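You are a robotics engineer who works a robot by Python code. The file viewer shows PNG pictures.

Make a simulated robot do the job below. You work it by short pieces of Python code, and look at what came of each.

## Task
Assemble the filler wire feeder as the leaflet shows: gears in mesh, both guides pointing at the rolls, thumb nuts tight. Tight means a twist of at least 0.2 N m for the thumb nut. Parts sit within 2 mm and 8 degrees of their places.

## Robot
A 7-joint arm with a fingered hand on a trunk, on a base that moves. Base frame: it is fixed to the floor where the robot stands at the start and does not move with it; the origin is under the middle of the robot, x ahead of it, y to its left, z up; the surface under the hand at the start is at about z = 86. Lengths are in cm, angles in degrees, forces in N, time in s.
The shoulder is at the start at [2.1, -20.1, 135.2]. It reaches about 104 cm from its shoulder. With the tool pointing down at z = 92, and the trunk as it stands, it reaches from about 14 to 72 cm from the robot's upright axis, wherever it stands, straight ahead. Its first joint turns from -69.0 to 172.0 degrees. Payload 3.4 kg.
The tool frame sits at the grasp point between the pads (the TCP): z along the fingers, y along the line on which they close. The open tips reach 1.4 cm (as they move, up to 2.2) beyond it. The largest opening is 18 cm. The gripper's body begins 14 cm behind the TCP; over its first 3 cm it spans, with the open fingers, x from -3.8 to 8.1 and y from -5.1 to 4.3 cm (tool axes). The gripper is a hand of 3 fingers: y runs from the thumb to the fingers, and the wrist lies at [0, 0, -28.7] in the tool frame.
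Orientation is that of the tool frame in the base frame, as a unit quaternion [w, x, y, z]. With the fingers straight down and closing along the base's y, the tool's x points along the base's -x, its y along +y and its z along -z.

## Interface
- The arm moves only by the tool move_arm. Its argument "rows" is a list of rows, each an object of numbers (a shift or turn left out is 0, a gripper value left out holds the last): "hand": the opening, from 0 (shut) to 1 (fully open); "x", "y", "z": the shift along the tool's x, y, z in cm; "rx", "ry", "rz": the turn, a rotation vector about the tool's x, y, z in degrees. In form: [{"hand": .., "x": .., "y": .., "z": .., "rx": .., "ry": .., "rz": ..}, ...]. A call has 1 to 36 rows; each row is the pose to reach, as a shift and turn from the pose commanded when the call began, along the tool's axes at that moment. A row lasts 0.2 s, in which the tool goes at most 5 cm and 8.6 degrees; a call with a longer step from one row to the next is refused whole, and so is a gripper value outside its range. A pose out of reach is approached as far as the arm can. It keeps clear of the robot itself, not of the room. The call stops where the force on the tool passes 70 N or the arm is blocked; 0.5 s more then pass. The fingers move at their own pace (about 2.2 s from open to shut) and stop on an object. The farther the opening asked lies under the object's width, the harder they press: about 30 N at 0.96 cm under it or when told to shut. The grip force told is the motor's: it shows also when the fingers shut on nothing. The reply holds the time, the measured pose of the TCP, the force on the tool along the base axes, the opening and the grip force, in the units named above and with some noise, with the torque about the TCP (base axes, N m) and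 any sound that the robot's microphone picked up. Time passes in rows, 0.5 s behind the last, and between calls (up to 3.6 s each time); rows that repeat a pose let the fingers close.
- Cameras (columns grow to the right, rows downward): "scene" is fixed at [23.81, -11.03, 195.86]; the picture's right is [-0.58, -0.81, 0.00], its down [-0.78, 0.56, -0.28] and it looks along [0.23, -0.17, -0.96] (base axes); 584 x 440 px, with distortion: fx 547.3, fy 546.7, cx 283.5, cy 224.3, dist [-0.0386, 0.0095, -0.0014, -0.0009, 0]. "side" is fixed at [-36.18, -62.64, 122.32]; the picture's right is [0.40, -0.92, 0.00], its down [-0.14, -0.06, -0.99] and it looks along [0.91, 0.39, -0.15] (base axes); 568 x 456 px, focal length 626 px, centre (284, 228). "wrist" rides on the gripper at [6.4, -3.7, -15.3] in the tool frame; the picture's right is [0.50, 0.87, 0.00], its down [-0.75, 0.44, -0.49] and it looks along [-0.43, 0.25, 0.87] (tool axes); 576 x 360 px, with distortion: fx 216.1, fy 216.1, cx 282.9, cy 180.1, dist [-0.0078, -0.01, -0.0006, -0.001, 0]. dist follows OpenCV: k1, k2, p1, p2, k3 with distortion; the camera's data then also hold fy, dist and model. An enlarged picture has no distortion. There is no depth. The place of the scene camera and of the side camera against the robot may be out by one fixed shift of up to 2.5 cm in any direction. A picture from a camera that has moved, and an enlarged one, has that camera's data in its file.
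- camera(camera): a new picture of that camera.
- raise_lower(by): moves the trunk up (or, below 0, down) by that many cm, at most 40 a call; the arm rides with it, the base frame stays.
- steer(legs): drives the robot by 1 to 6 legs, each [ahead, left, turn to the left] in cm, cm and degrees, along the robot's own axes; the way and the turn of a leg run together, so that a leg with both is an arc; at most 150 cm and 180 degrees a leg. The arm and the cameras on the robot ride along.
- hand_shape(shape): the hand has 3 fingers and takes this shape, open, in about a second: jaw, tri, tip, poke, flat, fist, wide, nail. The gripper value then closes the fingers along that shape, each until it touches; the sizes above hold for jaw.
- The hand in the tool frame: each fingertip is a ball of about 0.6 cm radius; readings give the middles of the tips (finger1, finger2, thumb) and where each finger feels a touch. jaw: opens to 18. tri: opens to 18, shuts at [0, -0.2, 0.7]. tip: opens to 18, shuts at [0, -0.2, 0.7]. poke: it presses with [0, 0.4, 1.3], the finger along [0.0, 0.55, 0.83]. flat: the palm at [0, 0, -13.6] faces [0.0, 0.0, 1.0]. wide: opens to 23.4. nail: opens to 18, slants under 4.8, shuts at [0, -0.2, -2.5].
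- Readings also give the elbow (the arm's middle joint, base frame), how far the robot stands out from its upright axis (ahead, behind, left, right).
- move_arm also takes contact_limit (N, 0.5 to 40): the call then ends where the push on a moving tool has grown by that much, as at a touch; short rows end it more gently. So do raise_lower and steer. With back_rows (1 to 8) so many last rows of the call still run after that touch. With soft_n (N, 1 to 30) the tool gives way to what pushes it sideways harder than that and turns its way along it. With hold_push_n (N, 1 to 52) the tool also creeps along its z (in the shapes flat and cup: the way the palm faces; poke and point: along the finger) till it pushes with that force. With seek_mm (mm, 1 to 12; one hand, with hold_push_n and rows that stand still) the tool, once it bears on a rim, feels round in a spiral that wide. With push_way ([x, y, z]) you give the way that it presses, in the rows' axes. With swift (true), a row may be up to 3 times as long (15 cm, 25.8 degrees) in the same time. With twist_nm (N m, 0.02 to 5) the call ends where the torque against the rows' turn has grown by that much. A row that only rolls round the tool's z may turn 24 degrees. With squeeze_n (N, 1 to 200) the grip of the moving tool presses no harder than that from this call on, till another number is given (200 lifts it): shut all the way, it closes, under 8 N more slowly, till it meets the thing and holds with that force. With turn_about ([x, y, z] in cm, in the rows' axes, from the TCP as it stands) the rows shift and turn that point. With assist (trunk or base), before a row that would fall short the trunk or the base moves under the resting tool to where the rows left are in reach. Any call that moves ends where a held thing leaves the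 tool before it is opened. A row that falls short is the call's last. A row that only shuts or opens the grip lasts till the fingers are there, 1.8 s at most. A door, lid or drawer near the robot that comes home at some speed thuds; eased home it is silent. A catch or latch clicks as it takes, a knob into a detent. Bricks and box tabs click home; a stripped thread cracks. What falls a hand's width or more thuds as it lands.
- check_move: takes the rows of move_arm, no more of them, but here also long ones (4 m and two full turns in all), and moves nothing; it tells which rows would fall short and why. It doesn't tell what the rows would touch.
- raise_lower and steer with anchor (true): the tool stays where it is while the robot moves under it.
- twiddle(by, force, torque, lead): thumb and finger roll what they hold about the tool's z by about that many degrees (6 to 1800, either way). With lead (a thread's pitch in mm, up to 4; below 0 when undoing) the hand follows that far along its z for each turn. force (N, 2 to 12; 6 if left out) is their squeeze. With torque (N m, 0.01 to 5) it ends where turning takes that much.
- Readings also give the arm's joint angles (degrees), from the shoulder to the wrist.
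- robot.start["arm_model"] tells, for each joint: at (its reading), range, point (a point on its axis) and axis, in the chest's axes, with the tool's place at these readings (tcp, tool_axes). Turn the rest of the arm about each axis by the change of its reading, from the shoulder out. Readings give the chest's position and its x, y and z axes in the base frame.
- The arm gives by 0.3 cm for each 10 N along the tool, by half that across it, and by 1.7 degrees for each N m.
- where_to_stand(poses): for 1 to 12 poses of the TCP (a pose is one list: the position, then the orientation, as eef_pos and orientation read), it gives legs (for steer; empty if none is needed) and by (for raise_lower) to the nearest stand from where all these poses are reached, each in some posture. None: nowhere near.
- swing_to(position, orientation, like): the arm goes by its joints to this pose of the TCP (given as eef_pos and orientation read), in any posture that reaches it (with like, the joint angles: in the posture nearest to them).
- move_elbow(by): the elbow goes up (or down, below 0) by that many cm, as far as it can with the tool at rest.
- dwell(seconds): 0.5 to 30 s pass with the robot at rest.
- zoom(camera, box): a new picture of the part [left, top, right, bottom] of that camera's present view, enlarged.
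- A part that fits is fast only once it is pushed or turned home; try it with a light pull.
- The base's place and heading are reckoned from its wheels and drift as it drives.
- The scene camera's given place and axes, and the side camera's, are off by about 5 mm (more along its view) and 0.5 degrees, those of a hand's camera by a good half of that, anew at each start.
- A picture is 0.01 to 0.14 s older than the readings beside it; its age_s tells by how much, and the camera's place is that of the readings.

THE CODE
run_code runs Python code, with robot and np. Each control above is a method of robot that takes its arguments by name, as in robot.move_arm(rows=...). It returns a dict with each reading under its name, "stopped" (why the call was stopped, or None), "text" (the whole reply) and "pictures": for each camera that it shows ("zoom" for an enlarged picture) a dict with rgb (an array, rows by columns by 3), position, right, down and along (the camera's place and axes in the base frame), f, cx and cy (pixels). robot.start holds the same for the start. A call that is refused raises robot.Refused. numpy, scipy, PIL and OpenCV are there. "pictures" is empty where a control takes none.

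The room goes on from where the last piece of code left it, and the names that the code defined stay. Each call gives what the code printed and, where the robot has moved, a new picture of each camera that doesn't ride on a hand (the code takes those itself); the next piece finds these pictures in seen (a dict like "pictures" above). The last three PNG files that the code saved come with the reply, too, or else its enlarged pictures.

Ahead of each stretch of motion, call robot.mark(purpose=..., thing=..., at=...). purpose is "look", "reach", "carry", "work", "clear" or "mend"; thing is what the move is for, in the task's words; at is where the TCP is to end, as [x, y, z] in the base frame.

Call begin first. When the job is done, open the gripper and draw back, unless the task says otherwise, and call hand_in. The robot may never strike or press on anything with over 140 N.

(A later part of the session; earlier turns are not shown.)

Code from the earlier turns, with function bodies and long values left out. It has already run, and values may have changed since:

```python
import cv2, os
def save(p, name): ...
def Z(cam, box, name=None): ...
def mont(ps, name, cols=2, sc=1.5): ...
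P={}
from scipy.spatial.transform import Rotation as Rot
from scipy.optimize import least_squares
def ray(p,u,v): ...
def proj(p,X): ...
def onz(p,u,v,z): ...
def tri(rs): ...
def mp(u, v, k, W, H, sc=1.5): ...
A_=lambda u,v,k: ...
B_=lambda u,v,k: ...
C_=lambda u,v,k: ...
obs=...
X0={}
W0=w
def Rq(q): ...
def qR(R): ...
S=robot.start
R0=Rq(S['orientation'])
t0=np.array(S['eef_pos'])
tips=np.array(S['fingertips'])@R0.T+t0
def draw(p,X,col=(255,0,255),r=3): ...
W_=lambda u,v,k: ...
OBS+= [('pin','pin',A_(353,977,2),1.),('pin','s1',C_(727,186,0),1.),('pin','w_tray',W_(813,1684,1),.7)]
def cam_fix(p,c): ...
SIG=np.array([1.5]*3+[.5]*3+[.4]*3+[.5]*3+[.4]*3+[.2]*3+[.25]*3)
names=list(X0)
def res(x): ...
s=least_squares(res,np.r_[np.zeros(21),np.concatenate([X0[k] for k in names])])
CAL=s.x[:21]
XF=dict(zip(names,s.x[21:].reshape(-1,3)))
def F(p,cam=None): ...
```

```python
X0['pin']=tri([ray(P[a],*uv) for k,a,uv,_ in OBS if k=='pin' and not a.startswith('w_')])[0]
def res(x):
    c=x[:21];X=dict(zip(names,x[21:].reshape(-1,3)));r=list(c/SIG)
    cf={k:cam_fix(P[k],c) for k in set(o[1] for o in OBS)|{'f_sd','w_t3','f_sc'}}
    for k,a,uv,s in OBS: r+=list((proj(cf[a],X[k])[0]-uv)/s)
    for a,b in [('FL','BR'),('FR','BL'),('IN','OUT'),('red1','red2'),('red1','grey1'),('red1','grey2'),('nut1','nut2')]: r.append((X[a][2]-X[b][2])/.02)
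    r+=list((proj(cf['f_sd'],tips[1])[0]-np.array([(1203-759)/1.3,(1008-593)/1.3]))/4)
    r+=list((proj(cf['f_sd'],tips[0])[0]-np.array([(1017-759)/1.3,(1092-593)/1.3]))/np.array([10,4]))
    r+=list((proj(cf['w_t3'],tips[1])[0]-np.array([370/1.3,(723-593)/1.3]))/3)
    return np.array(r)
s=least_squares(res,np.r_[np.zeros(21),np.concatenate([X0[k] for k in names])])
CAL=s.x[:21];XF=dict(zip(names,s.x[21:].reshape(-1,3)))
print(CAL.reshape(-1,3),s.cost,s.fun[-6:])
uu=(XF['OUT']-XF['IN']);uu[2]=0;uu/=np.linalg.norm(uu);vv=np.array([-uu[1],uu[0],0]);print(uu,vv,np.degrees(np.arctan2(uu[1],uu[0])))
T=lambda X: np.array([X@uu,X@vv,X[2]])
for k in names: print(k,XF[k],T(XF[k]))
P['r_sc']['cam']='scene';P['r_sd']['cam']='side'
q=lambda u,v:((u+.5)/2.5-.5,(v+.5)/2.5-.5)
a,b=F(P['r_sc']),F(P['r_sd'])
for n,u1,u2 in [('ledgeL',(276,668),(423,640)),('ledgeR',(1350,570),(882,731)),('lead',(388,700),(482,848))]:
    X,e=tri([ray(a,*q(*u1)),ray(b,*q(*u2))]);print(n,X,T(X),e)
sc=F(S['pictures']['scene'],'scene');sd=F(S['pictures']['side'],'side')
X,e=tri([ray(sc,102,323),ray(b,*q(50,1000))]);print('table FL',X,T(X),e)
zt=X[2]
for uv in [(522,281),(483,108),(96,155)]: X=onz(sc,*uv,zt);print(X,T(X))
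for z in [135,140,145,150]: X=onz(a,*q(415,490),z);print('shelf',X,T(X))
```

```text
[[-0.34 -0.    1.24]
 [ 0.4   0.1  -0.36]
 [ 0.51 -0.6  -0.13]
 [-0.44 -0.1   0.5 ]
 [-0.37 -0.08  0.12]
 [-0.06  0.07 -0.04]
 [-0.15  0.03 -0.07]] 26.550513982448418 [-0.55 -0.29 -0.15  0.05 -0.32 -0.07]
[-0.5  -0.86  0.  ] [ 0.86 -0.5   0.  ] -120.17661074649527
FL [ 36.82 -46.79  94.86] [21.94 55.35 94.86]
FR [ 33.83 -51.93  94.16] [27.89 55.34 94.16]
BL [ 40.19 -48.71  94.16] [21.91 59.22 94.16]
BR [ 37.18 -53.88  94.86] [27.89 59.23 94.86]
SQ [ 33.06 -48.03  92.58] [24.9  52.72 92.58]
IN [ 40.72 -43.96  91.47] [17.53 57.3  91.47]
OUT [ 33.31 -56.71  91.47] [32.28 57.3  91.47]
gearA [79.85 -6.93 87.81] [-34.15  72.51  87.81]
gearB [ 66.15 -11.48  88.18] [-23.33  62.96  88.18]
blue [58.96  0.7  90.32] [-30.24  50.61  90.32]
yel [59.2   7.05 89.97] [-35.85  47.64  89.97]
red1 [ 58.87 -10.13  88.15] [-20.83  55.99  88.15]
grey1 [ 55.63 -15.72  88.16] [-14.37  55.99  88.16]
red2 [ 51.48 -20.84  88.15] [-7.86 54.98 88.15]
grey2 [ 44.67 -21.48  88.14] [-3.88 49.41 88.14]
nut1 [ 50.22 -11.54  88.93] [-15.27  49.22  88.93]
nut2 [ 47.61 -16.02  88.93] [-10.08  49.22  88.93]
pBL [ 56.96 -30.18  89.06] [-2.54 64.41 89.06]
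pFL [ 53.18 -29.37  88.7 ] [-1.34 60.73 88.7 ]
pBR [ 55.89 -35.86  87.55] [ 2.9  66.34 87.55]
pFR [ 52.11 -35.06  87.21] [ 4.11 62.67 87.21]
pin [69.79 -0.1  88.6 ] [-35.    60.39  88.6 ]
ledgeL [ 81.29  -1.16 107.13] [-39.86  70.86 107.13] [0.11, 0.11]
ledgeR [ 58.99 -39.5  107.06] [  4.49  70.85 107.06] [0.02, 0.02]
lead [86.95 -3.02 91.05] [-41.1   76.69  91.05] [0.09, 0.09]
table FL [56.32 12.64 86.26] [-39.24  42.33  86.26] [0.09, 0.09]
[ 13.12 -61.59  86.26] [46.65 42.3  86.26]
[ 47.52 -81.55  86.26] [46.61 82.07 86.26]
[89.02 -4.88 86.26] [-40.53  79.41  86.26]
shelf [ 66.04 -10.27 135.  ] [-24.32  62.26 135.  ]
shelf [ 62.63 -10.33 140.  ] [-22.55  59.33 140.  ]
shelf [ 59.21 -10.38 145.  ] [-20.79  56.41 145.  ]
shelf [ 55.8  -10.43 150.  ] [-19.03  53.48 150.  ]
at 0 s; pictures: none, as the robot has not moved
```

```python
mont([Z('scene',[480,20,584,200]),Z('scene',[0,0,130,130]),Z('side',[440,0,568,60]),Z('side',[150,0,568,80])],'a.png',2,1.5)
U=lambda u,v,z: u*uu+v*vv+np.array([0,0,z])
def onu(p,u_,v_,uval):
    o,d=ray(p,u_,v_); return o+d*(uval-o@uu)/(d@uu)
print('bracket',T(onu(b,*q(328,87),-40.3)),T(onu(b,*q(1070,168),-40.3)),T(onu(b,*q(1070,82),-40.3)),T(onu(b,*q(570,3),-40.3)))
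print('doorframe',[T(onu(b,*q(*x),-40.3)) for x in [(125,960),(100,40)]])
l1,l2,l3,l4=[F(P[k]) for k in ['l1','l2','l3','l4']]
s1,s2,s3,s4=[F(P[k]) for k in ['s1','s2','s3','s4']]
X,e=tri([ray(l1,*B_(338,378,0)),ray(s2,*C_(1322,211,1))]);print('tray BL rim',T(X),e)
X,e=tri([ray(l2,*B_(1253,598,1)),ray(s1,*C_(155,394,0))]);print('tray FL rim',T(X),e)
zr=X[2]
for nm,p,uv in [('left rim',l1,B_(334,600,0)),('back rim',l1,B_(800,328,0)),('left rim',l2,B_(1240,400,1)),('front',l2,B_(1600,572,1)),('right',l4,B_(1408,1200,3))]: print(nm,T(onz(p,*uv,zr)))
print('table left',T(onz(F(P['pin']),*A_(176,1000,2),86.25)))
for nm,X in [('pin',XF['pin']),('gearA',XF['gearA']),('yel',XF['yel']),('OUT',XF['OUT'])]:
    print(nm,robot.where_to_stand(poses=[[*X,0,0,1,0]]))
```

```text
bracket [-40.3   63.86 144.07] [-40.3  138.91 144.47] [-40.3  138.37 151.77] [-40.3   83.56 151.75]
doorframe [array([-40.3 ,  47.98,  87.63]), array([-40.3 ,  48.12, 145.29])]
tray BL rim [-31.25  67.14  87.76] [0.03, 0.03]
tray FL rim [-31.29  44.89  87.63] [0.01, 0.01]
left rim [-31.49  61.74  87.63]
back rim [-20.48  67.31  87.63]
left rim [-31.49  49.36  87.63]
front [-23.61  44.72  87.63]
right [ 0.06 57.95 87.63]
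table left [-39.82  61.02  86.25]
pin {'stopped': None, 'text': 'legs: [[7.5, 0.0, 0.0]]\nby: -20.0', 'legs': [[7.5, 0.0, 0.0]], 'by': -20.0, 'pictures': {}}
gearA {'stopped': None, 'text': 'legs: [[7.5, 0.0, 0.0], [0.0, 0.0, 15.0]]\nby: -30.0', 'legs': [[7.5, 0.0, 0.0], [0.0, 0.0, 15.0]], 'by': -30.0, 'pictures': {}}
yel {'stopped': None, 'text': 'legs: [[7.5, 0.0, 0.0]]\nby: 0.0', 'legs': [[7.5, 0.0, 0.0]], 'by': 0.0, 'pictures': {}}
OUT {'stopped': None, 'text': 'legs: []\nby: 0.0', 'legs': [], 'by': 0.0, 'pictures': {}}
at 0 s; pictures: scene, side, a.png
```

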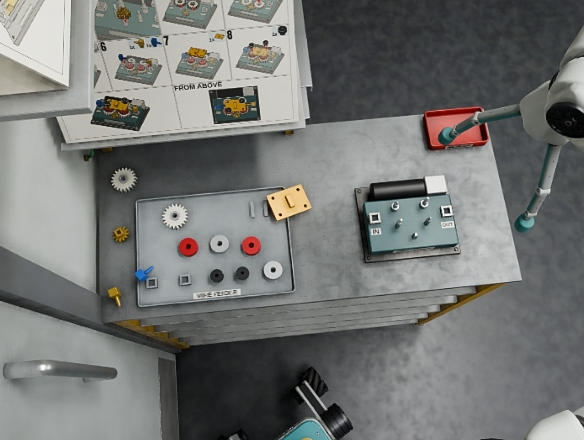

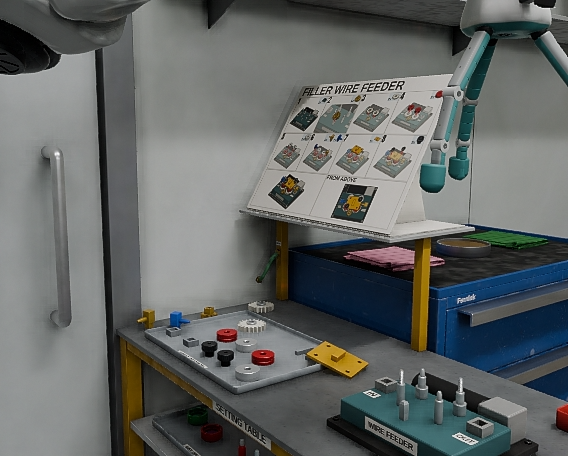

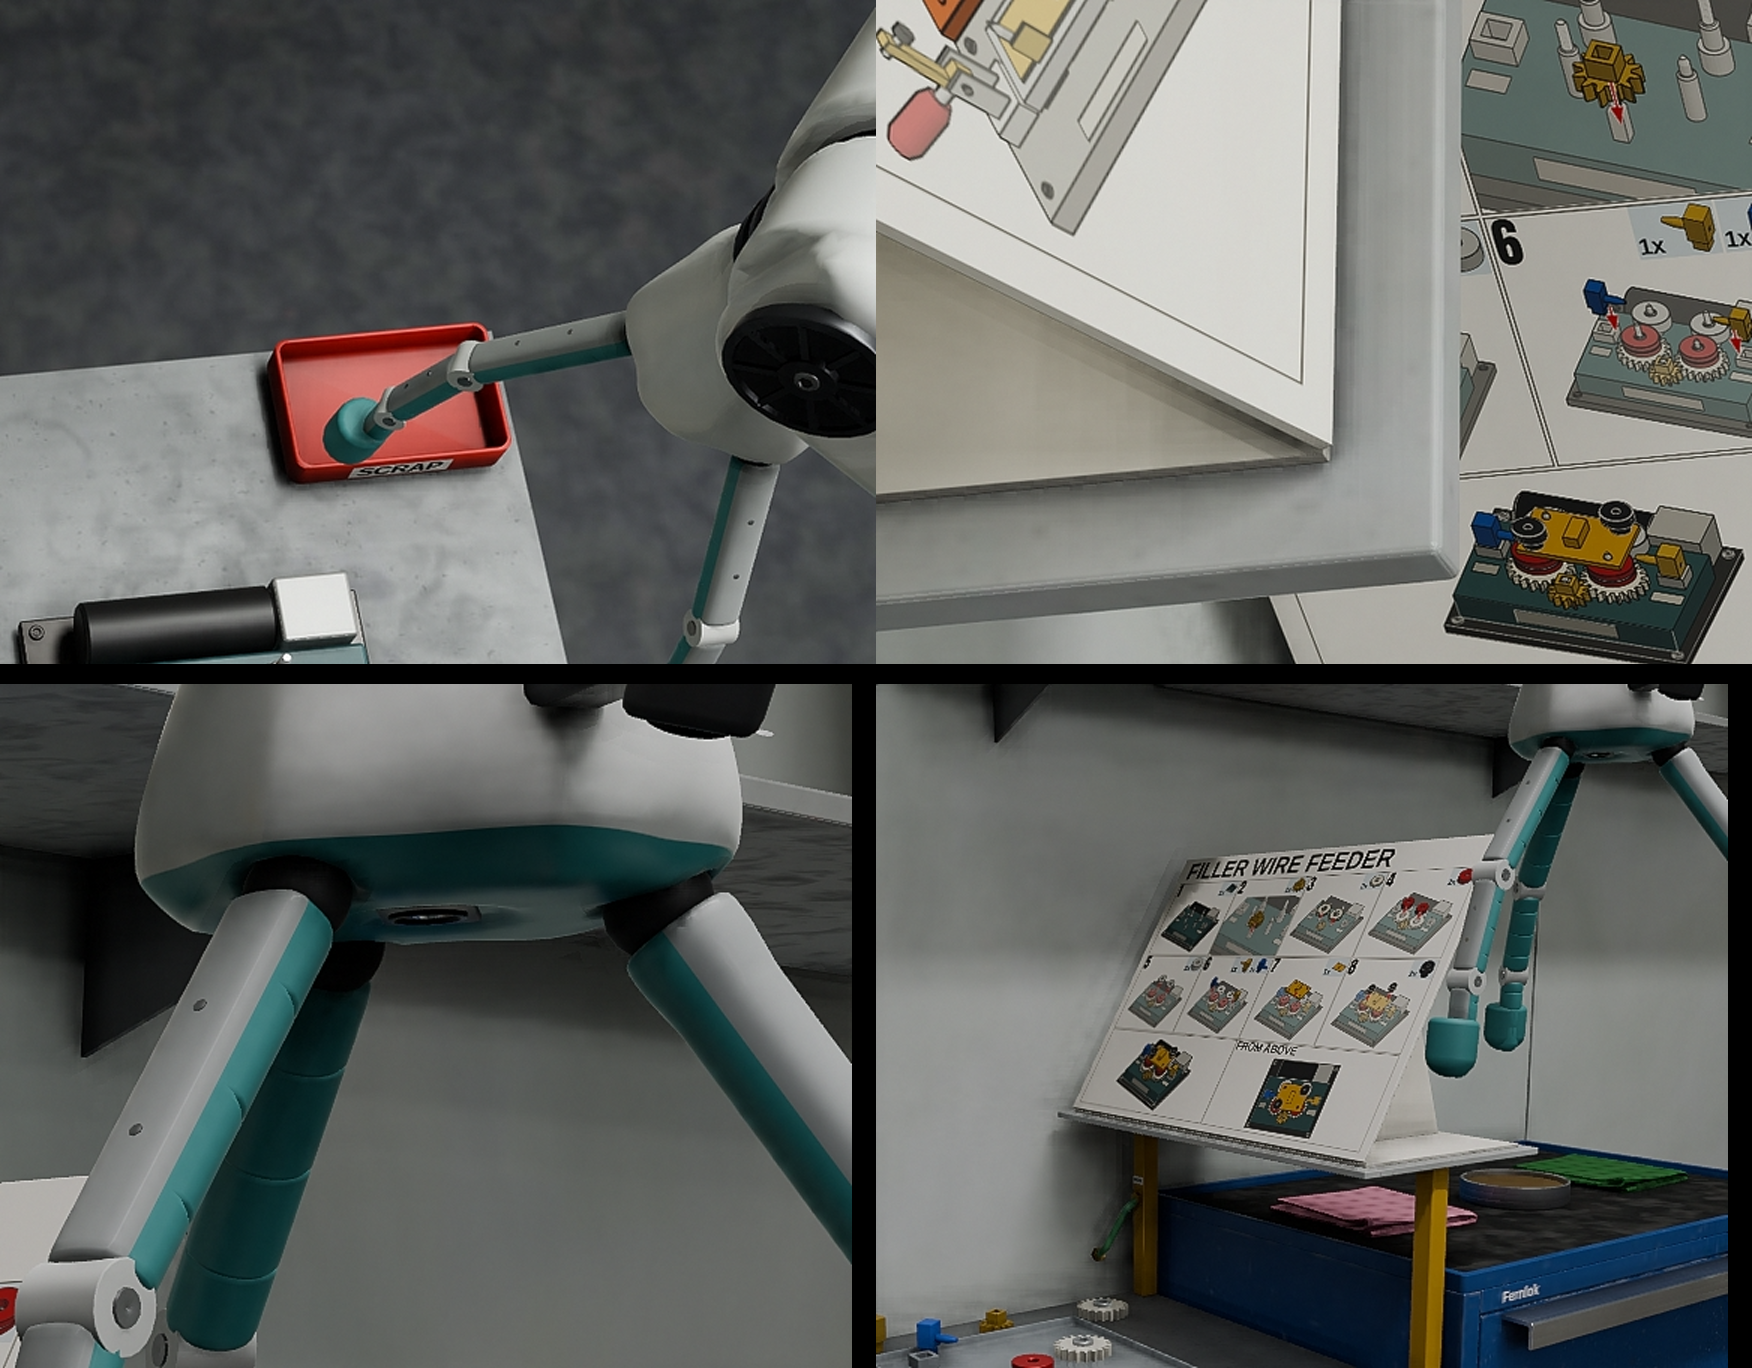

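```python
AM=S['arm_model'];q0=np.array(AM['at']);PT=np.array(AM['point']);AX=np.array(AM['axis']);AX/=np.linalg.norm(AX,axis=1)[:,None];RG=np.array(AM['range'])
def fk(q,cp,cR):
    R=np.eye(3);t=np.zeros(3);pts=[];axs=[]
    for i in range(7):
        pts.append(R@PT[i]+t);axs.append(R@AX[i])
        Ri=Rot.from_rotvec(AX[i]*np.radians(q[i]-q0[i])).as_matrix()
        t=t+R@(PT[i]-Ri@PT[i]);R=R@Ri
    tcp=R@np.array(AM['tcp'])+t;Rt=R@np.array(AM['tool_axes']).T
    return cR@tcp+cp,cR@Rt,np.array(pts)@cR.T+cp,np.array(axs)@cR.T
cp0=np.array(S['chest position']);cR0=np.array(S['chest axes']).T
print(fk(q0,cp0,cR0)[:3])
def ik(pos,R,cp,cR,qi,ez=None):
    def r(q):
        p,Rt,pts,_=fk(q,cp,cR)
        o=list(p-pos)+list(np.degrees(Rot.from_matrix(Rt@R.T).as_rotvec())*.5)+list((q-qi)*.001)
        if ez is not None:o.append((pts[3][2]-ez)*.05)
        return o
    s=least_squares(r,np.clip(qi,RG[:,0]+.1,RG[:,1]-.1),bounds=(RG[:,0],RG[:,1]));return s.x,np.linalg.norm(s.fun[:6])
TB=np.stack([uu,vv,[0,0,1.]],1)
def ori(th,tu=0,tv=0):
    """tool down, thumb toward table angle th; top of the hand leaned by tu toward +u and tv toward +v"""
    a=np.radians(th);y=-np.array([np.cos(a),np.sin(a),0]);z=np.array([0,0,-1.]);R=np.stack([np.cross(y,z),y,z],1)
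    return TB@Rot.from_rotvec(np.radians([-tv,tu,0])).as_matrix()@R
print(ori(30.18))
keys={'pin':(U(-35,60.4,88.8),ori(30,6)),'drag':(U(-34.15,72.5,88.5),ori(30,8,-25)),'gA':(U(-34.7,66.2,87.6),ori(40,4)),'yel':(U(-35.85,47.6,89.5),ori(10,9)),'nut':(U(-10,49,89),ori(30)),
 'sq':(U(25,52.7,93),ori(30)),'sqhi':(U(25,52.7,103),ori(30)),'out':(U(32.3,57.3,94),ori(0))}
for hd,du,dv in [(15,-2,5),(25,-2,5)]:
    Rz=Rot.from_euler('z',hd,degrees=True).as_matrix();cp=Rz@cp0+U(du,dv,0);cR=Rz@cR0
    print('stand',hd,U(du,dv,0))
    for k,(p,R) in keys.items():
        for ez in [134]:
            qq,e=ik(p,R,cp,cR,q0,ez);_,_,pts,axs=fk(qq,cp,cR)
            print(k,np.round(qq),round(e,2),'elbow',T(pts[3]),'wrist',T(pts[5]),'cap',T(pts[5]-9*axs[5]))
print(robot.where_to_stand(poses=[[*p,*qR(R)] for p,R in keys.values()])['text'])
P['fl']=Z('scene',[130,330,400,440]);P['fl']['cam']='scene'
mont([P['fl'],Z('wrist',[330,0,500,150])],'a.png',1,2)
```

```text
(array([ 31.17, -56.33, 120.04]), array([[-1.  , -0.  ,  0.  ],
       [-0.  ,  1.  , -0.01],
       [-0.  , -0.01, -1.  ]]), array([[  2.1 , -12.6 , 135.21],
       [  2.1 , -20.09, 135.21],
       [ -0.83, -31.18, 136.49],
       [ -4.69, -57.74, 140.47],
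       [  6.66, -57.24, 143.66],
       [ 31.16, -56.11, 148.75],
       [ 31.17, -56.15, 143.25]]))
[[-1. -0.  0.]
 [-0.  1.  0.]
 [ 0.  0. -1.]]
stand 15 [ 5.33 -0.78  0.  ]
pin [  90.   35. -118.   93.   87.  -56.  -16.] 0.0 elbow [  0.89  58.06 133.85] wrist [-31.99  60.4  117.36] cap [-29.8   51.67 117.13]
drag [  91.   34. -130.   91.   57.  -53.    3.] 0.0 elbow [  0.78  58.03 133.79] wrist [-30.27  60.4  114.25] cap [-25.67  53.69 110.41]
gA [  91.   31. -121.   79.   97.  -56.  -38.] 0.0 elbow [ -1.53  57.34 133.82] wrist [-32.69  66.19 116.24] cap [-32.4   57.2  116.22]
yel [  91.   34. -119.  111.   73.  -56.   28.] 0.0 elbow [  0.2   57.87 133.84] wrist [-31.35  47.6  117.86] cap [-25.84  40.54 116.99]
nut [  92.   66. -128.  137.   62.  -66.    2.] 0.0 elbow [ 21.97  57.63 133.76] wrist [ -9.99  49.   117.71] cap [ -5.26  41.34 117.71]
sq [  89.  129. -118.  140.   68.  -72.  -61.] 0.0 elbow [ 48.7   27.35 134.04] wrist [ 25.    52.69 121.71] cap [ 20.39  44.97 121.71]
sqhi [ 93. 134. -98. 144.  84. -87. -64.] 0.28 elbow [ 49.02  25.04 133.76] wrist [ 25.16  53.05 131.69] cap [ 20.11  45.6  131.75]
out [  90.  131. -112.  128.   76.  -73.  -46.] 0.0 elbow [ 48.85  26.39 134.03] wrist [ 32.3   57.29 122.71] cap [ 25.86  51.   122.71]
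stand 25 [ 5.33 -0.78  0.  ]
pin [  91.   49. -118.  101.   82.  -57.  -11.] 0.0 elbow [  0.97  60.68 133.83] wrist [-31.99  60.4  117.36] cap [-29.09  51.88 117.05]
drag [  92.   49. -130.   99.   52.  -56.    6.] 0.0 elbow [  0.85  60.66 133.77] wrist [-30.27  60.4  114.25] cap [-25.2   53.99 110.48]
gA [  91.   46. -120.   89.   90.  -56.  -32.] 0.0 elbow [ -0.83  60.31 133.82] wrist [-32.69  66.19 116.24] cap [-31.51  57.27 116.16]
yel [  91.   47. -121.  118.   68.  -57.   33.] 0.0 elbow [ -0.72  60.34 133.82] wrist [-31.35  47.6  117.86] cap [-25.29  41.02 116.9 ]
nut [  93.   80. -132.  142.   58.  -66.    3.] 0.0 elbow [ 21.78  58.63 133.52] wrist [ -9.99  49.   117.71] cap [ -5.06  41.47 117.71]
sq [  90.  146. -118.  141.   67.  -72.  -66.] 0.0 elbow [ 46.26  25.27 134.02] wrist [ 25.    52.69 121.71] cap [ 19.69  45.43 121.71]
sqhi [ 76. 147. -95. 144.  87. -73. -68.] 0.71 elbow [ 45.56  25.19 142.61] wrist [ 24.94  53.68 131.58] cap [ 19.39  46.59 131.7 ]
out [  90.  146. -112.  128.   76.  -73.  -50.] 0.0 elbow [ 46.27  25.13 134.01] wrist [ 32.3   57.29 122.71] cap [ 25.37  51.55 122.71]
legs: [[7.5, 0.0, 0.0]]
by: -30.0
at 0 s; pictures: scene, side, a.png
```

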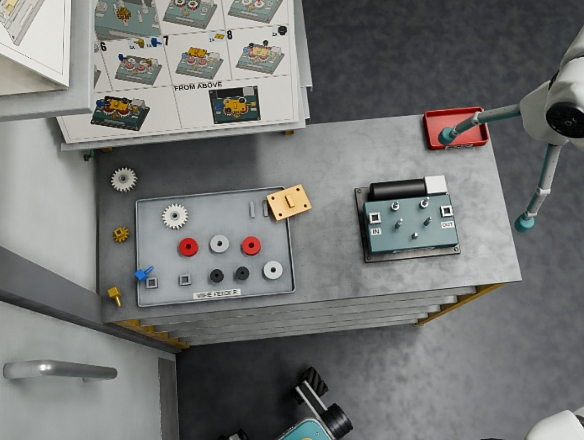

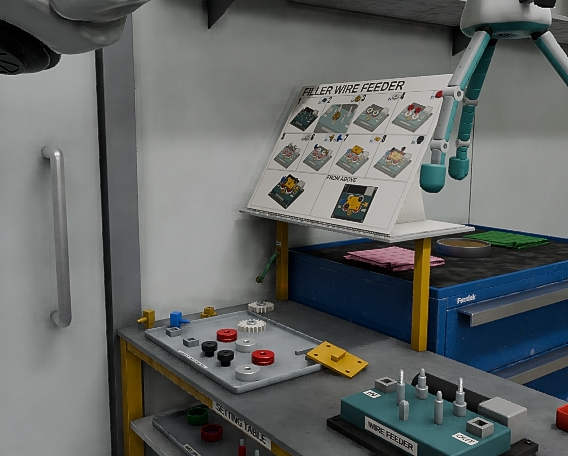

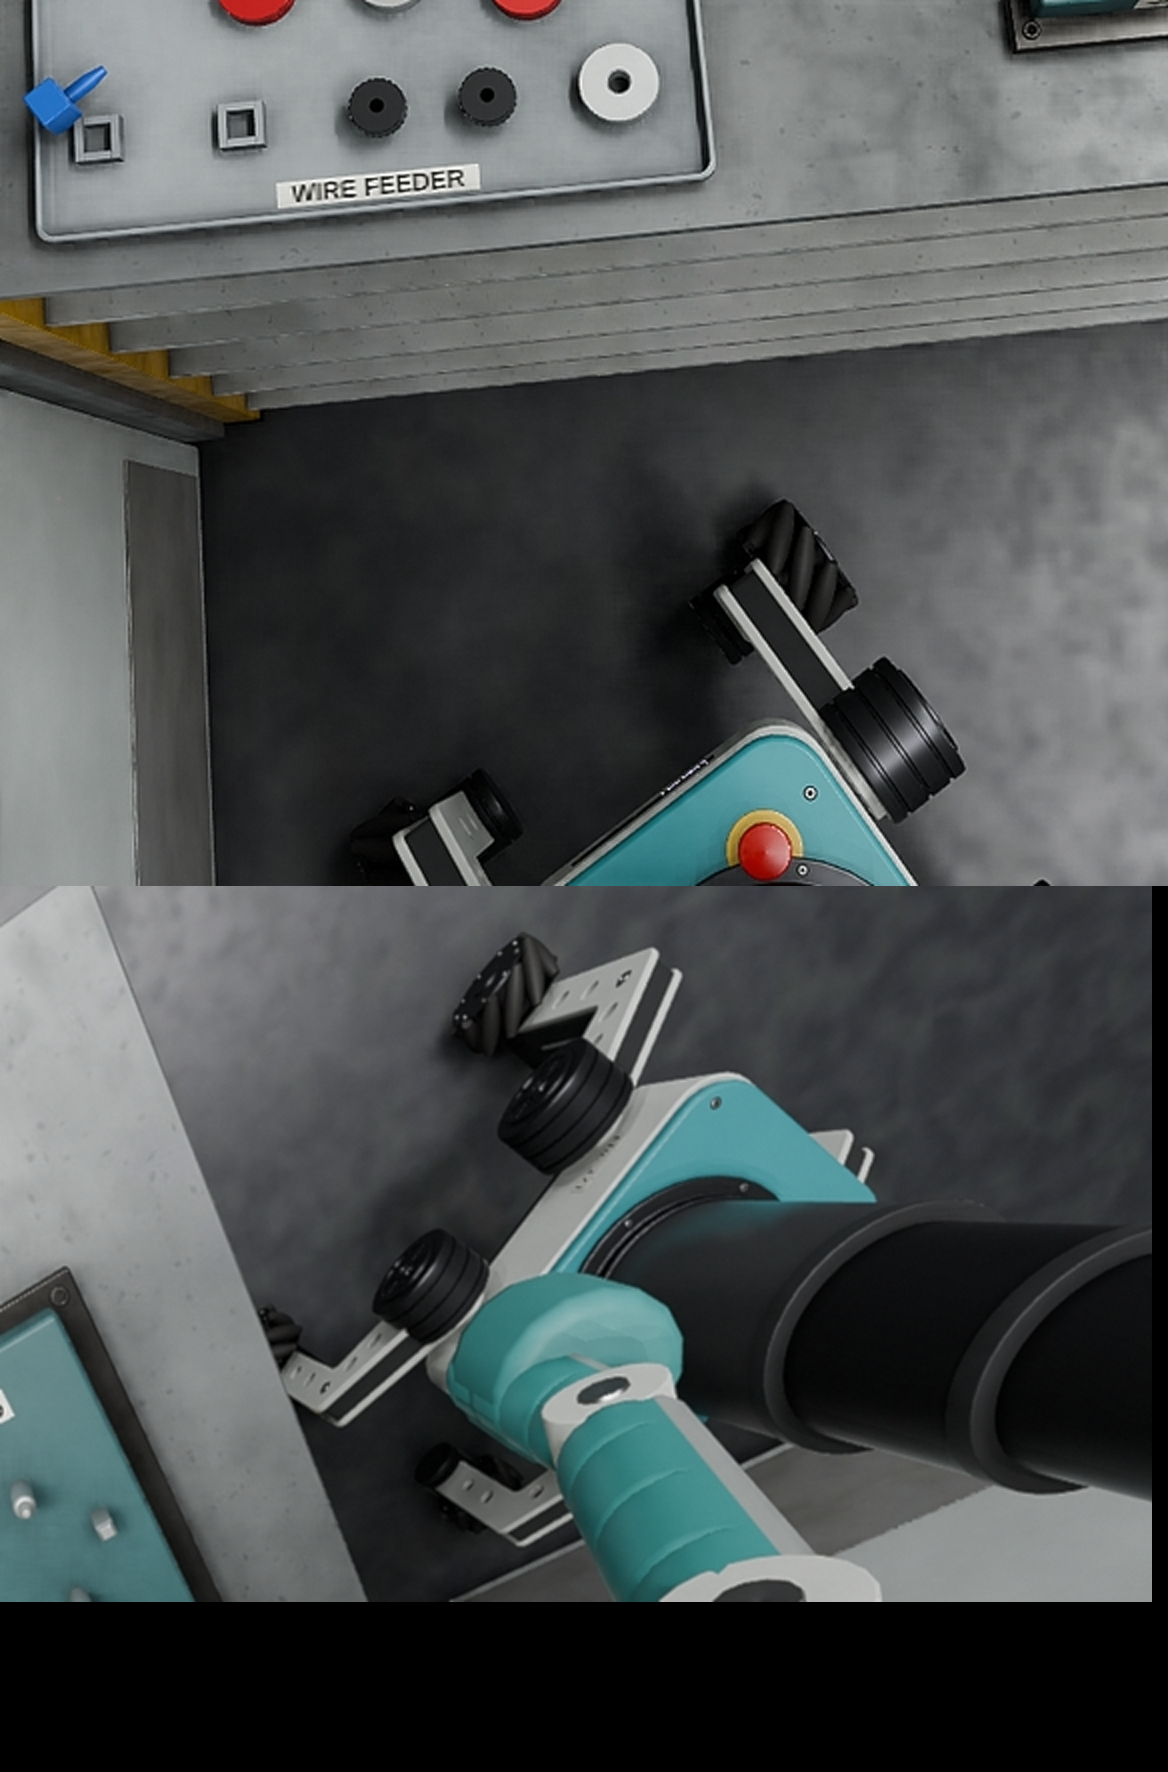

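```python
CUR=dict(S)
def pose(): return np.array(CUR['eef_pos'],float),Rq(CUR['orientation'])
def row(p,R,h=None,base=None):
    t,Rc=base or pose();d=Rc.T@(p-t);rv=np.degrees(Rot.from_matrix(Rc.T@R).as_rotvec())
    r=dict(x=d[0],y=d[1],z=d[2],rx=rv[0],ry=rv[1],rz=rv[2]);r={k:round(float(v),3) for k,v in r.items()}
    if h is not None:r['hand']=float(np.clip(h,0,1))
    return r
for k in ['pin','drag','yel']:
    print(k,robot.check_move(rows=[row(U(-15,56,103),ori(30)),row(*keys[k])])['text'])
def ortho(p,u,v,z,h=2.5,n=600,grid=.5,lab=''):
    g=(np.arange(n)+.5)/n*2*h-h;GU,GV=np.meshgrid(u+g,v-g)
    X=GU.reshape(-1,1)*uu+GV.reshape(-1,1)*vv+np.array([0,0,z])
    m=proj(p,X).reshape(n,n,2).astype(np.float32)
    im=cv2.remap(np.asarray(p['rgb']).astype(np.uint8),m[...,0],m[...,1],cv2.INTER_CUBIC)
    if grid:
        ov=im.copy()
        for a in np.arange(np.ceil((u-h)/grid)*grid,u+h,grid):
            x=int(round((a-u+h)/2/h*n-.5));cv2.line(ov,(x,0),(x,n),(0,255,0),1)
            if abs(a-round(a))<1e-6: cv2.putText(im,'%d'%round(a),(x+2,14),0,.45,(255,255,0),1,cv2.LINE_AA)
        for a in np.arange(np.ceil((v-h)/grid)*grid,v+h,grid):
            y=int(round((v+h-a)/2/h*n-.5));cv2.line(ov,(0,y),(n,y),(0,255,0),1)
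            if abs(a-round(a))<1e-6: cv2.putText(im,'%d'%round(a),(2,y-2),0,.45,(255,255,0),1,cv2.LINE_AA)
        im=cv2.addWeighted(im,.8,ov,.2,0)
    cv2.putText(im,lab,(30,n-8),0,.5,(255,0,255),1,cv2.LINE_AA)
    return {'rgb':im}
def elev(p,u,v,z,h=2.5,n=600,grid=.5,lab=''):
    """upright plane through (u,v) facing the camera"""
    c=U(u,v,z);d=c-p['position'];d[2]=0;d/=np.linalg.norm(d);rt=np.array([d[1],-d[0],0])
    g=(np.arange(n)+.5)/n*2*h-h;GA,GZ=np.meshgrid(g,-g)
    X=c+GA.reshape(-1,1)*rt+GZ.reshape(-1,1)*np.array([0,0,1.])
    m=proj(p,X).reshape(n,n,2).astype(np.float32)
    im=cv2.remap(np.asarray(p['rgb']).astype(np.uint8),m[...,0],m[...,1],cv2.INTER_CUBIC);ov=im.copy()
    for a in np.arange(np.ceil(-h/grid)*grid,h,grid):
        x=int(round((a+h)/2/h*n-.5));cv2.line(ov,(x,0),(x,n),(255,0,255) if abs(a)<1e-6 else (0,255,0),1)
    for a in np.arange(np.ceil((z-h)/grid)*grid,z+h,grid):
        y=int(round((z+h-a)/2/h*n-.5));cv2.line(ov,(0,y),(n,y),(0,255,0),1)
        if abs(a-round(a))<1e-6: cv2.putText(im,'%d'%round(a),(2,y-2),0,.45,(255,255,0),1,cv2.LINE_AA)
    im=cv2.addWeighted(im,.75,ov,.25,0);cv2.putText(im,lab,(30,n-8),0,.5,(255,0,255),1,cv2.LINE_AA)
    return {'rgb':im}
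bs,bd,bw=F(P['base_sc2']),F(P['base_sd2']),F(P['w_base2'])
mont([ortho(F(P['pin']),-35,60.4,88.6),ortho(bs,24.9,52.7,92.58,1.5),ortho(bw,24.9,52.7,92.58,1.5),ortho(l2,-30.24,50.6,90.32,3),ortho(l2,-35.85,47.6,89.97,3),ortho(bw,17.53,57.3,91.47,2)],'a.png',3,1)
mont([elev(bd,24.9,52.72,91.7),elev(bd,27.9,55.34,92.3),elev(bd,27.9,59.23,92.5),elev(s2,-23.33,62.96,87.5,3),elev(s3,-7.86,54.98,87.5),elev(s3,-10.08,49.22,87.5),elev(s1,-35,60.4,87.5),elev(s1,-35.85,47.64,88,3),elev(bd,32.28,57.3,91)],'b.png',3,1)
```

```text
pin every row is in reach
fingertips at the last pose, as now bent (base frame): [[61.4, 4.9, 88.2], [77.9, 4.8, 89.1], [69.6, -9.5, 87.4]]
drag every row is in reach
fingertips at the last pose, as now bent (base frame): [[72.6, -2.3, 84.0], [87.5, -1.9, 91.2], [79.7, -16.4, 88.9]]
yel every row is in reach
fingertips at the last pose, as now bent (base frame): [[52.9, 14.6, 89.5], [68.4, 8.8, 89.9], [55.8, -1.6, 87.5]]
at 0 s; pictures: scene, side, a.png, b.png
```

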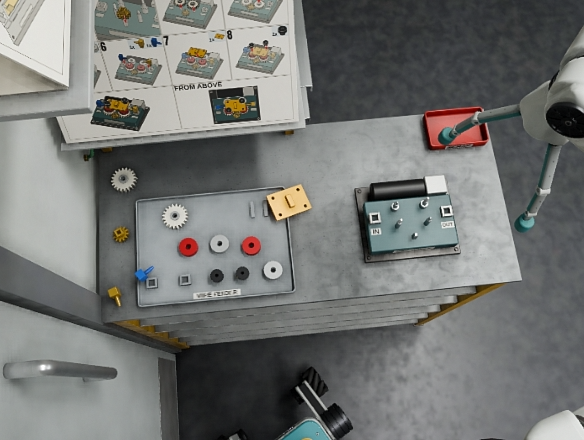

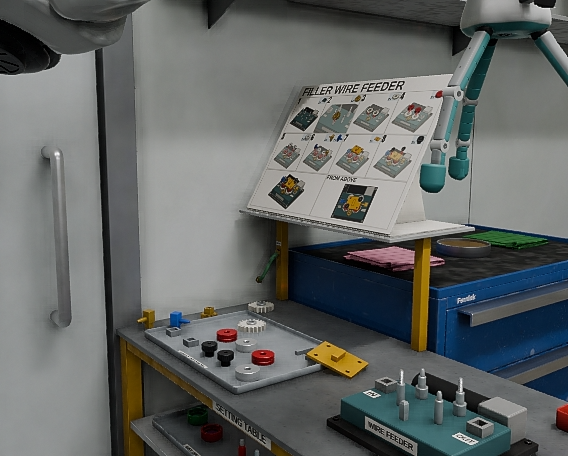

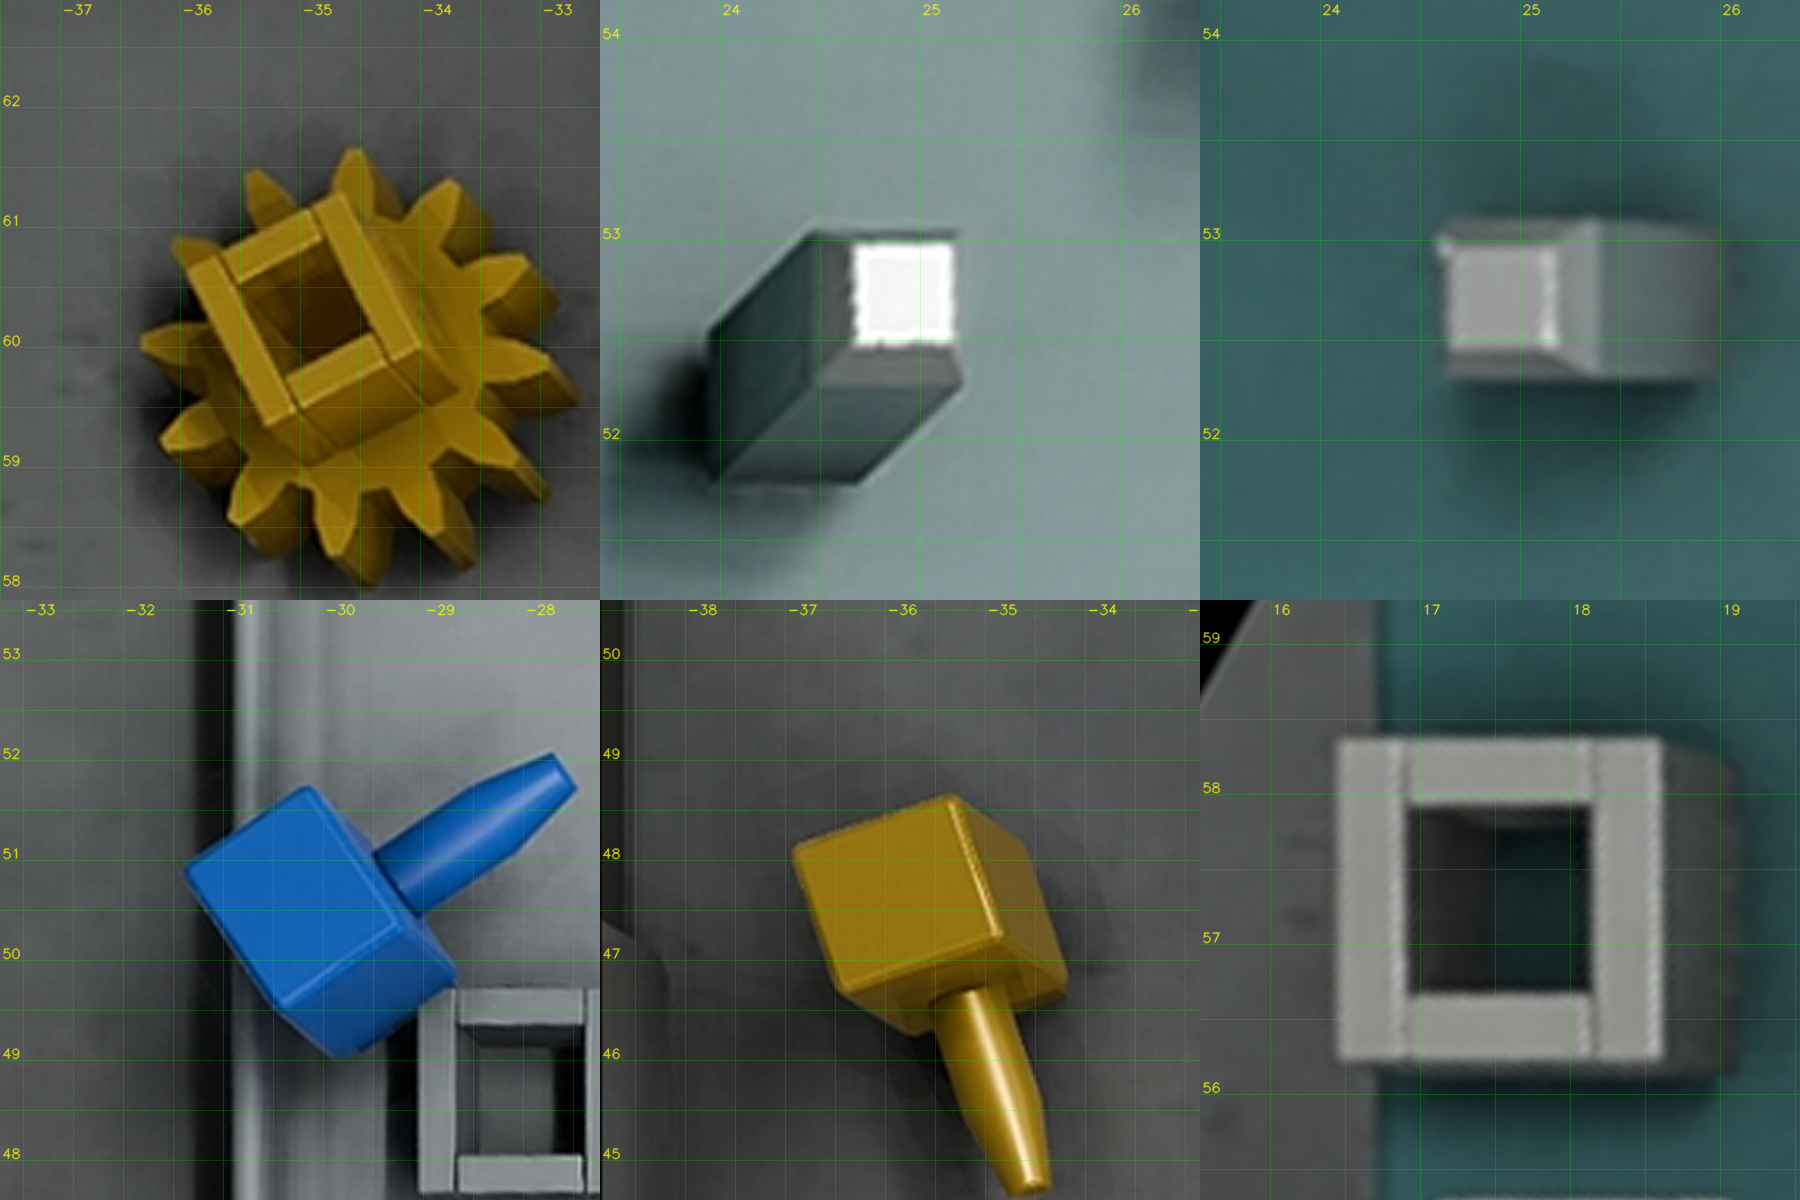

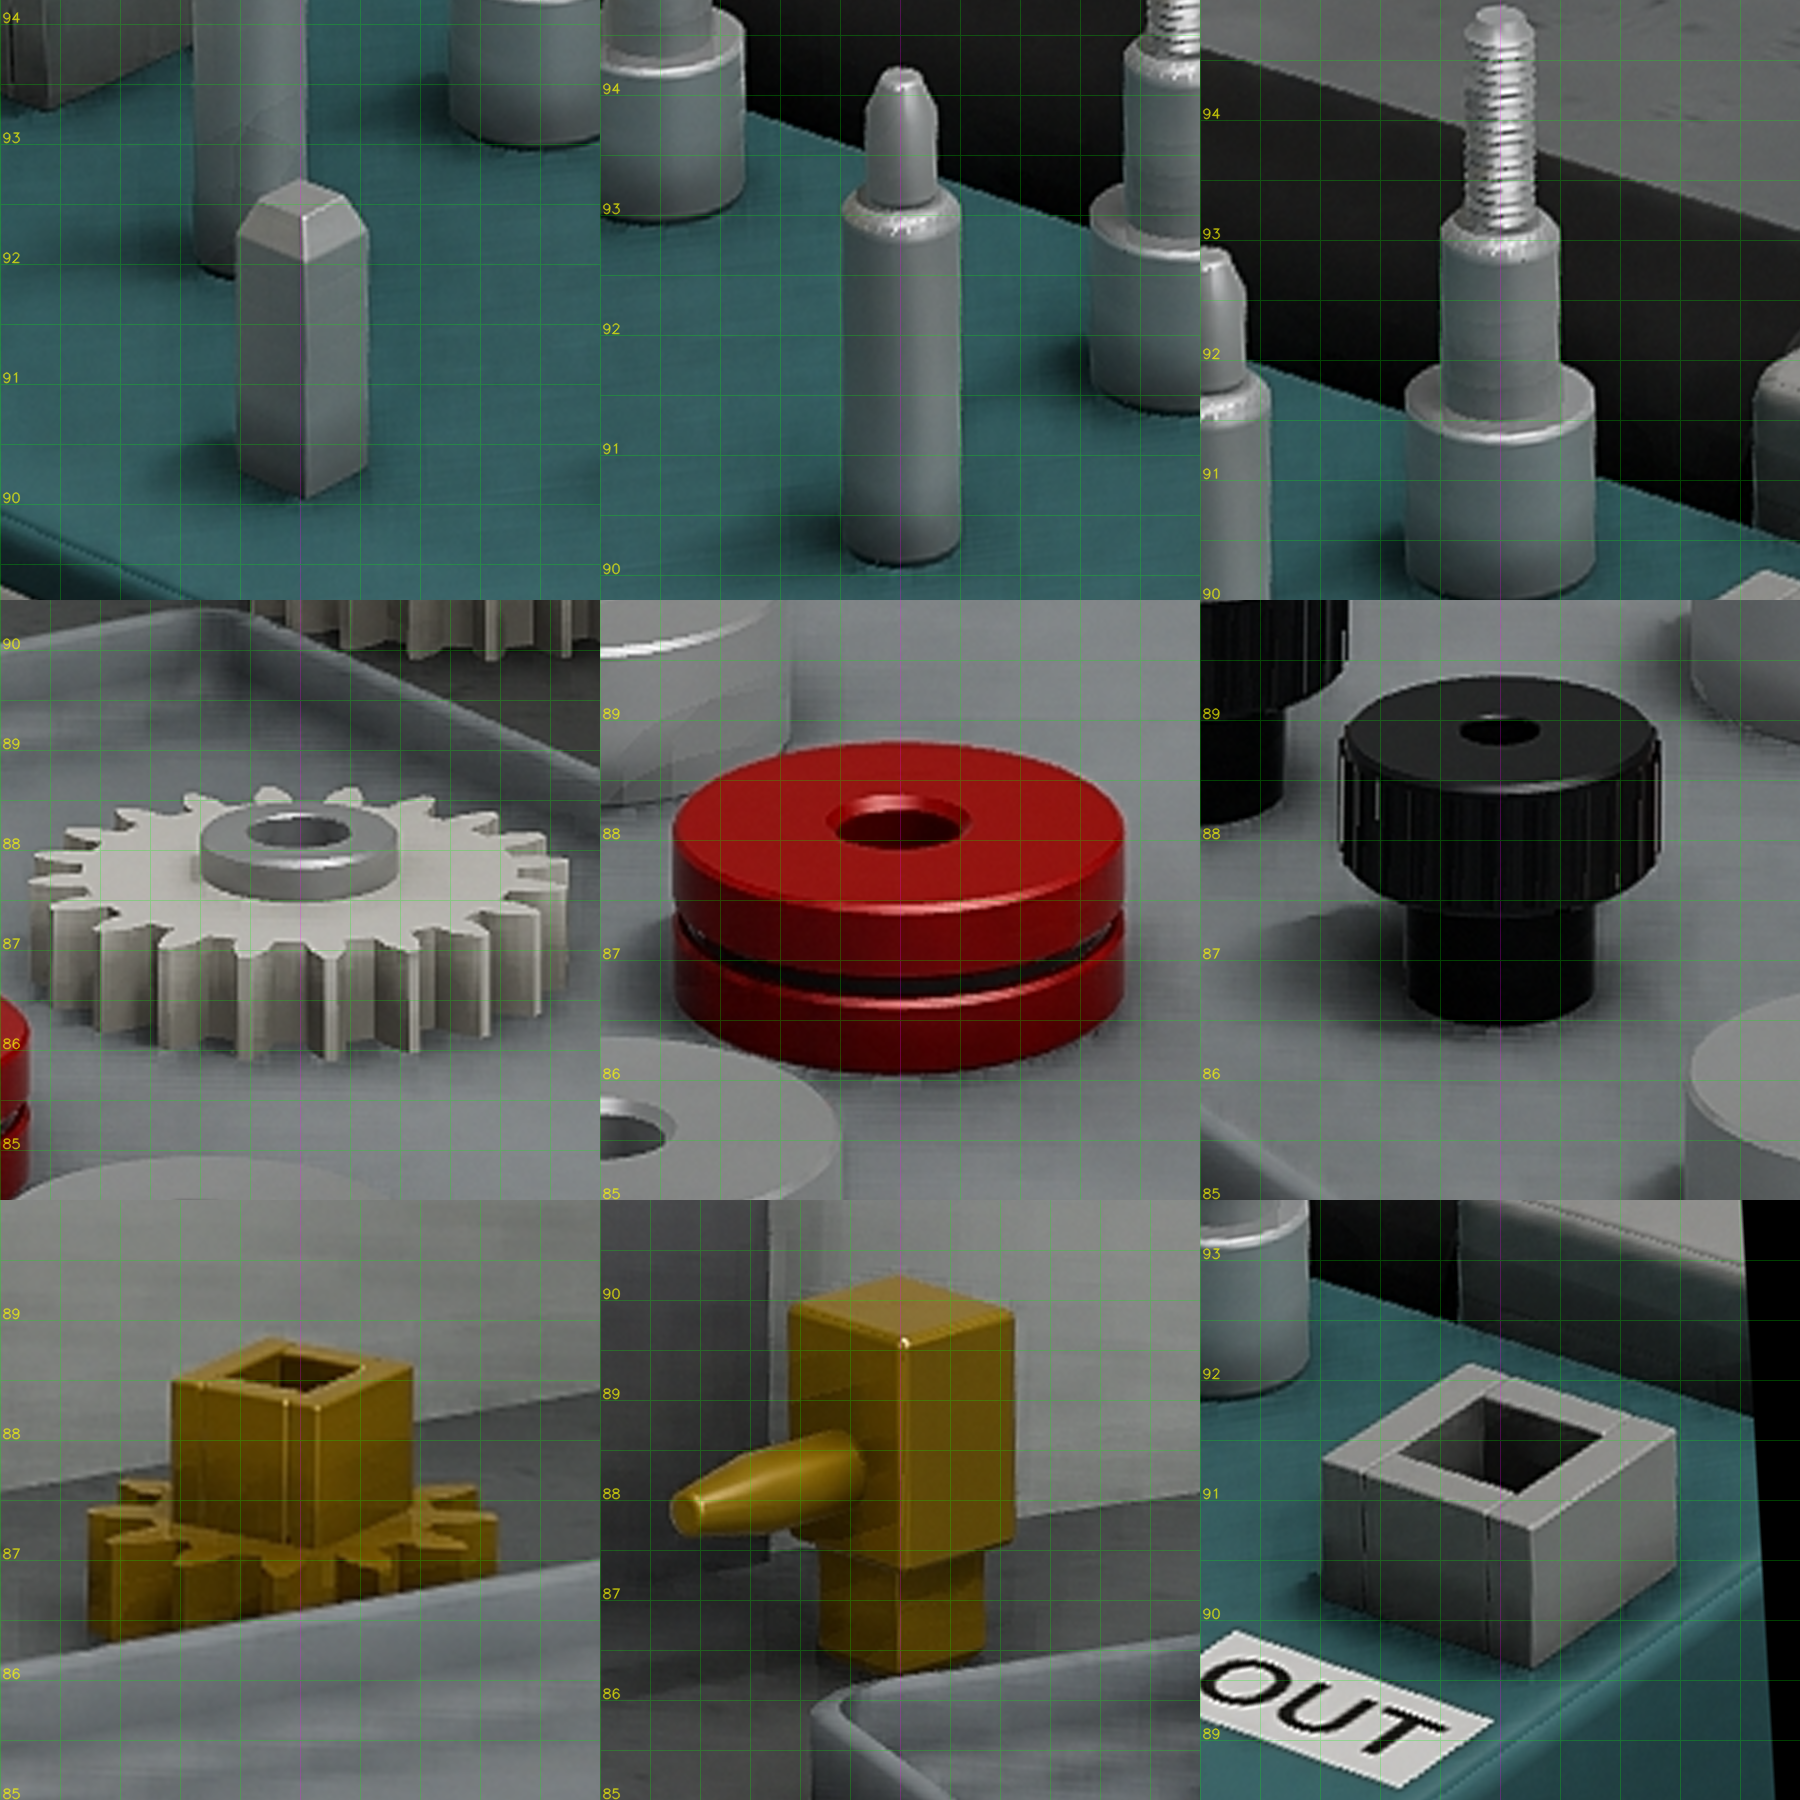

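```python
from scipy.interpolate import PchipInterpolator
LOG=[]
def upd(r,show=True):
    global CUR
    CUR=dict(CUR);CUR.update({k:v for k,v in r.items() if k!='pictures'});LOG.append(CUR)
    if show:
        t,R=pose();Rt=TB.T@R;th=np.degrees(np.arctan2(-Rt[1,1],-Rt[0,1]))
        print('t',r.get('time_s'),'stop',r['stopped'],'| uvz',T(t),'th %.1f lean %.1f %.1f'%(th,np.degrees(-Rt[0,2]),np.degrees(-Rt[1,2])),'| F',TB.T@np.array(r['contact_force']),'M',TB.T@np.array(r['moment']),'open',r['opening'],'ff',r['finger_force'])
        known=('time_s','eef_pos','orientation','contact_force','moment','opening','finger_force','shape','trunk travel','robot x','stands out','chest','elbow')
        print('   ',' | '.join(l for l in r['text'].split('\n') if not l.startswith(known)))
    return r
def path(wps,v=4.0,w=7.0,ease=True,h0=None,nmin=2):
    t,Rc=pose();h=CUR['opening']/18 if h0 is None else h0
    K=[np.r_[0,0,0,0,0,0,h]];anyh=any(len(x)>2 and x[2] is not None for x in wps)
    for x in wps:
        if len(x)>2 and x[2] is not None:h=x[2]
        K.append(np.r_[Rc.T@(x[0]-t),np.degrees(Rot.from_matrix(Rc.T@x[1]).as_rotvec()),h])
    K=np.array(K);d=np.diff(K,axis=0)
    c=np.maximum.reduce([np.linalg.norm(d[:,:3],axis=1)/v,np.linalg.norm(d[:,3:6],axis=1)/w,np.abs(d[:,6])/.09,np.full(len(d),1e-3)])
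    s=np.r_[0,np.cumsum(c)]
    W=np.c_[K[:,:3]@Rc.T@TB,K[:,3:]]          # interpolate along the table's axes
    f=PchipInterpolator(s,W)(np.linspace(0,s[-1],400));f[:,:3]=f[:,:3]@TB.T@Rc
    d=np.diff(f,axis=0);c=np.maximum.reduce([np.linalg.norm(d[:,:3],axis=1)/v,np.linalg.norm(d[:,3:6],axis=1)/w,np.abs(d[:,6])/.09,np.full(len(d),1e-9)]);s=np.r_[0,np.cumsum(c)];L=s[-1]
    n=max(nmin,int(np.ceil(L))+(2 if ease else 0))
    sp=np.ones(n)
    if ease and n>3: sp[0]=.45;sp[-1]=.3;sp[-2]=.7
    if ease and n>5: sp[1]=.85
    a=np.cumsum(sp)/sp.sum()*L
    rows=[]
    for x in a:
        k=[np.interp(x,s,f[:,j]) for j in range(7)]
        r={nm:round(float(k[j]),3) for j,nm in enumerate(['x','y','z','rx','ry','rz'])}
        if anyh:r['hand']=float(np.clip(k[6],0,1))
        rows.append(r)
    return rows
def go(wps,v=4.0,w=7.0,ease=True,h0=None,nmin=2,**kw):
    return upd(robot.move_arm(rows=path(wps,v,w,ease,h0,nmin),**kw))
def snap(cam,box,name=None):
    p=dict(robot.zoom(camera=cam,box=[int(round(x)) for x in box])['pictures']['zoom']) if box is not None else dict(robot.camera(camera=cam)['pictures'][cam])
    p['cam']=cam;p['t'],p['R']=pose()
    if name:P[name]=p
    return p
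FULL={'scene':(584,440),'side':(568,456),'wrist':(576,360)}
def look(cam,X,name=None,zf=6):
    full=F(snap(cam,None));c=proj(full,X)[0];W,H=FULL[cam];w,h=W/zf/2,H/zf/2
    c=np.clip(c,[w,h],[W-w,H-h])
    return F(snap(cam,[c[0]-w,c[1]-h,c[0]+w,c[1]+h],name))
def armpts():
    _,_,pts,axs=fk(np.array(CUR['joint angles']),np.array(CUR['chest position']),np.array(CUR['chest axes']).T)
    print('elbow',T(pts[3]),'wrist',T(pts[5]),'cap',T(pts[5]-9*axs[5]),'chest',CUR['chest position']);return pts,axs
robot.mark(purpose='reach',thing='pinion',at=[float(x) for x in U(-35,60.4,88.8)])
go([(U(-2,55,108),ori(28,3),.35),(U(-25,58.5,97),ori(27,7),.19)])
pts,axs=armpts()
mont([look('side',U(-24,58,110),'a_sd',2),look('scene',pts[5],'a_sc',3),snap('wrist',None,'a_w'),look('wrist',XF['pin'],'a_wp')],'a.png',2,1.5)
```

```text
t 5.0 stop None | uvz [-24.96  58.24  97.23] th 27.0 lean 7.0 0.1 | F [-0.11  0.4   0.3 ] M [-0.01  0.02  0.  ] open 3.38 ff 0.0
    fingertips: [[2.14, 1.09, 0.63], [-2.04, 1.2, 0.79], [-0.01, -2.39, 0.78]] | joint angles: [64.0, 27.7, -67.0, 93.4, 67.3, -93.8, -28.0] | joints allow a turn about the tool's z of: [220.0, -140.0]
elbow [ 12.79  47.57 120.66] wrist [-22.21  57.77 125.83] cap [-22.36  48.77 125.85] chest [0.49, -0.43, 135.13]
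at 5 s; pictures: scene, side, a.png
```

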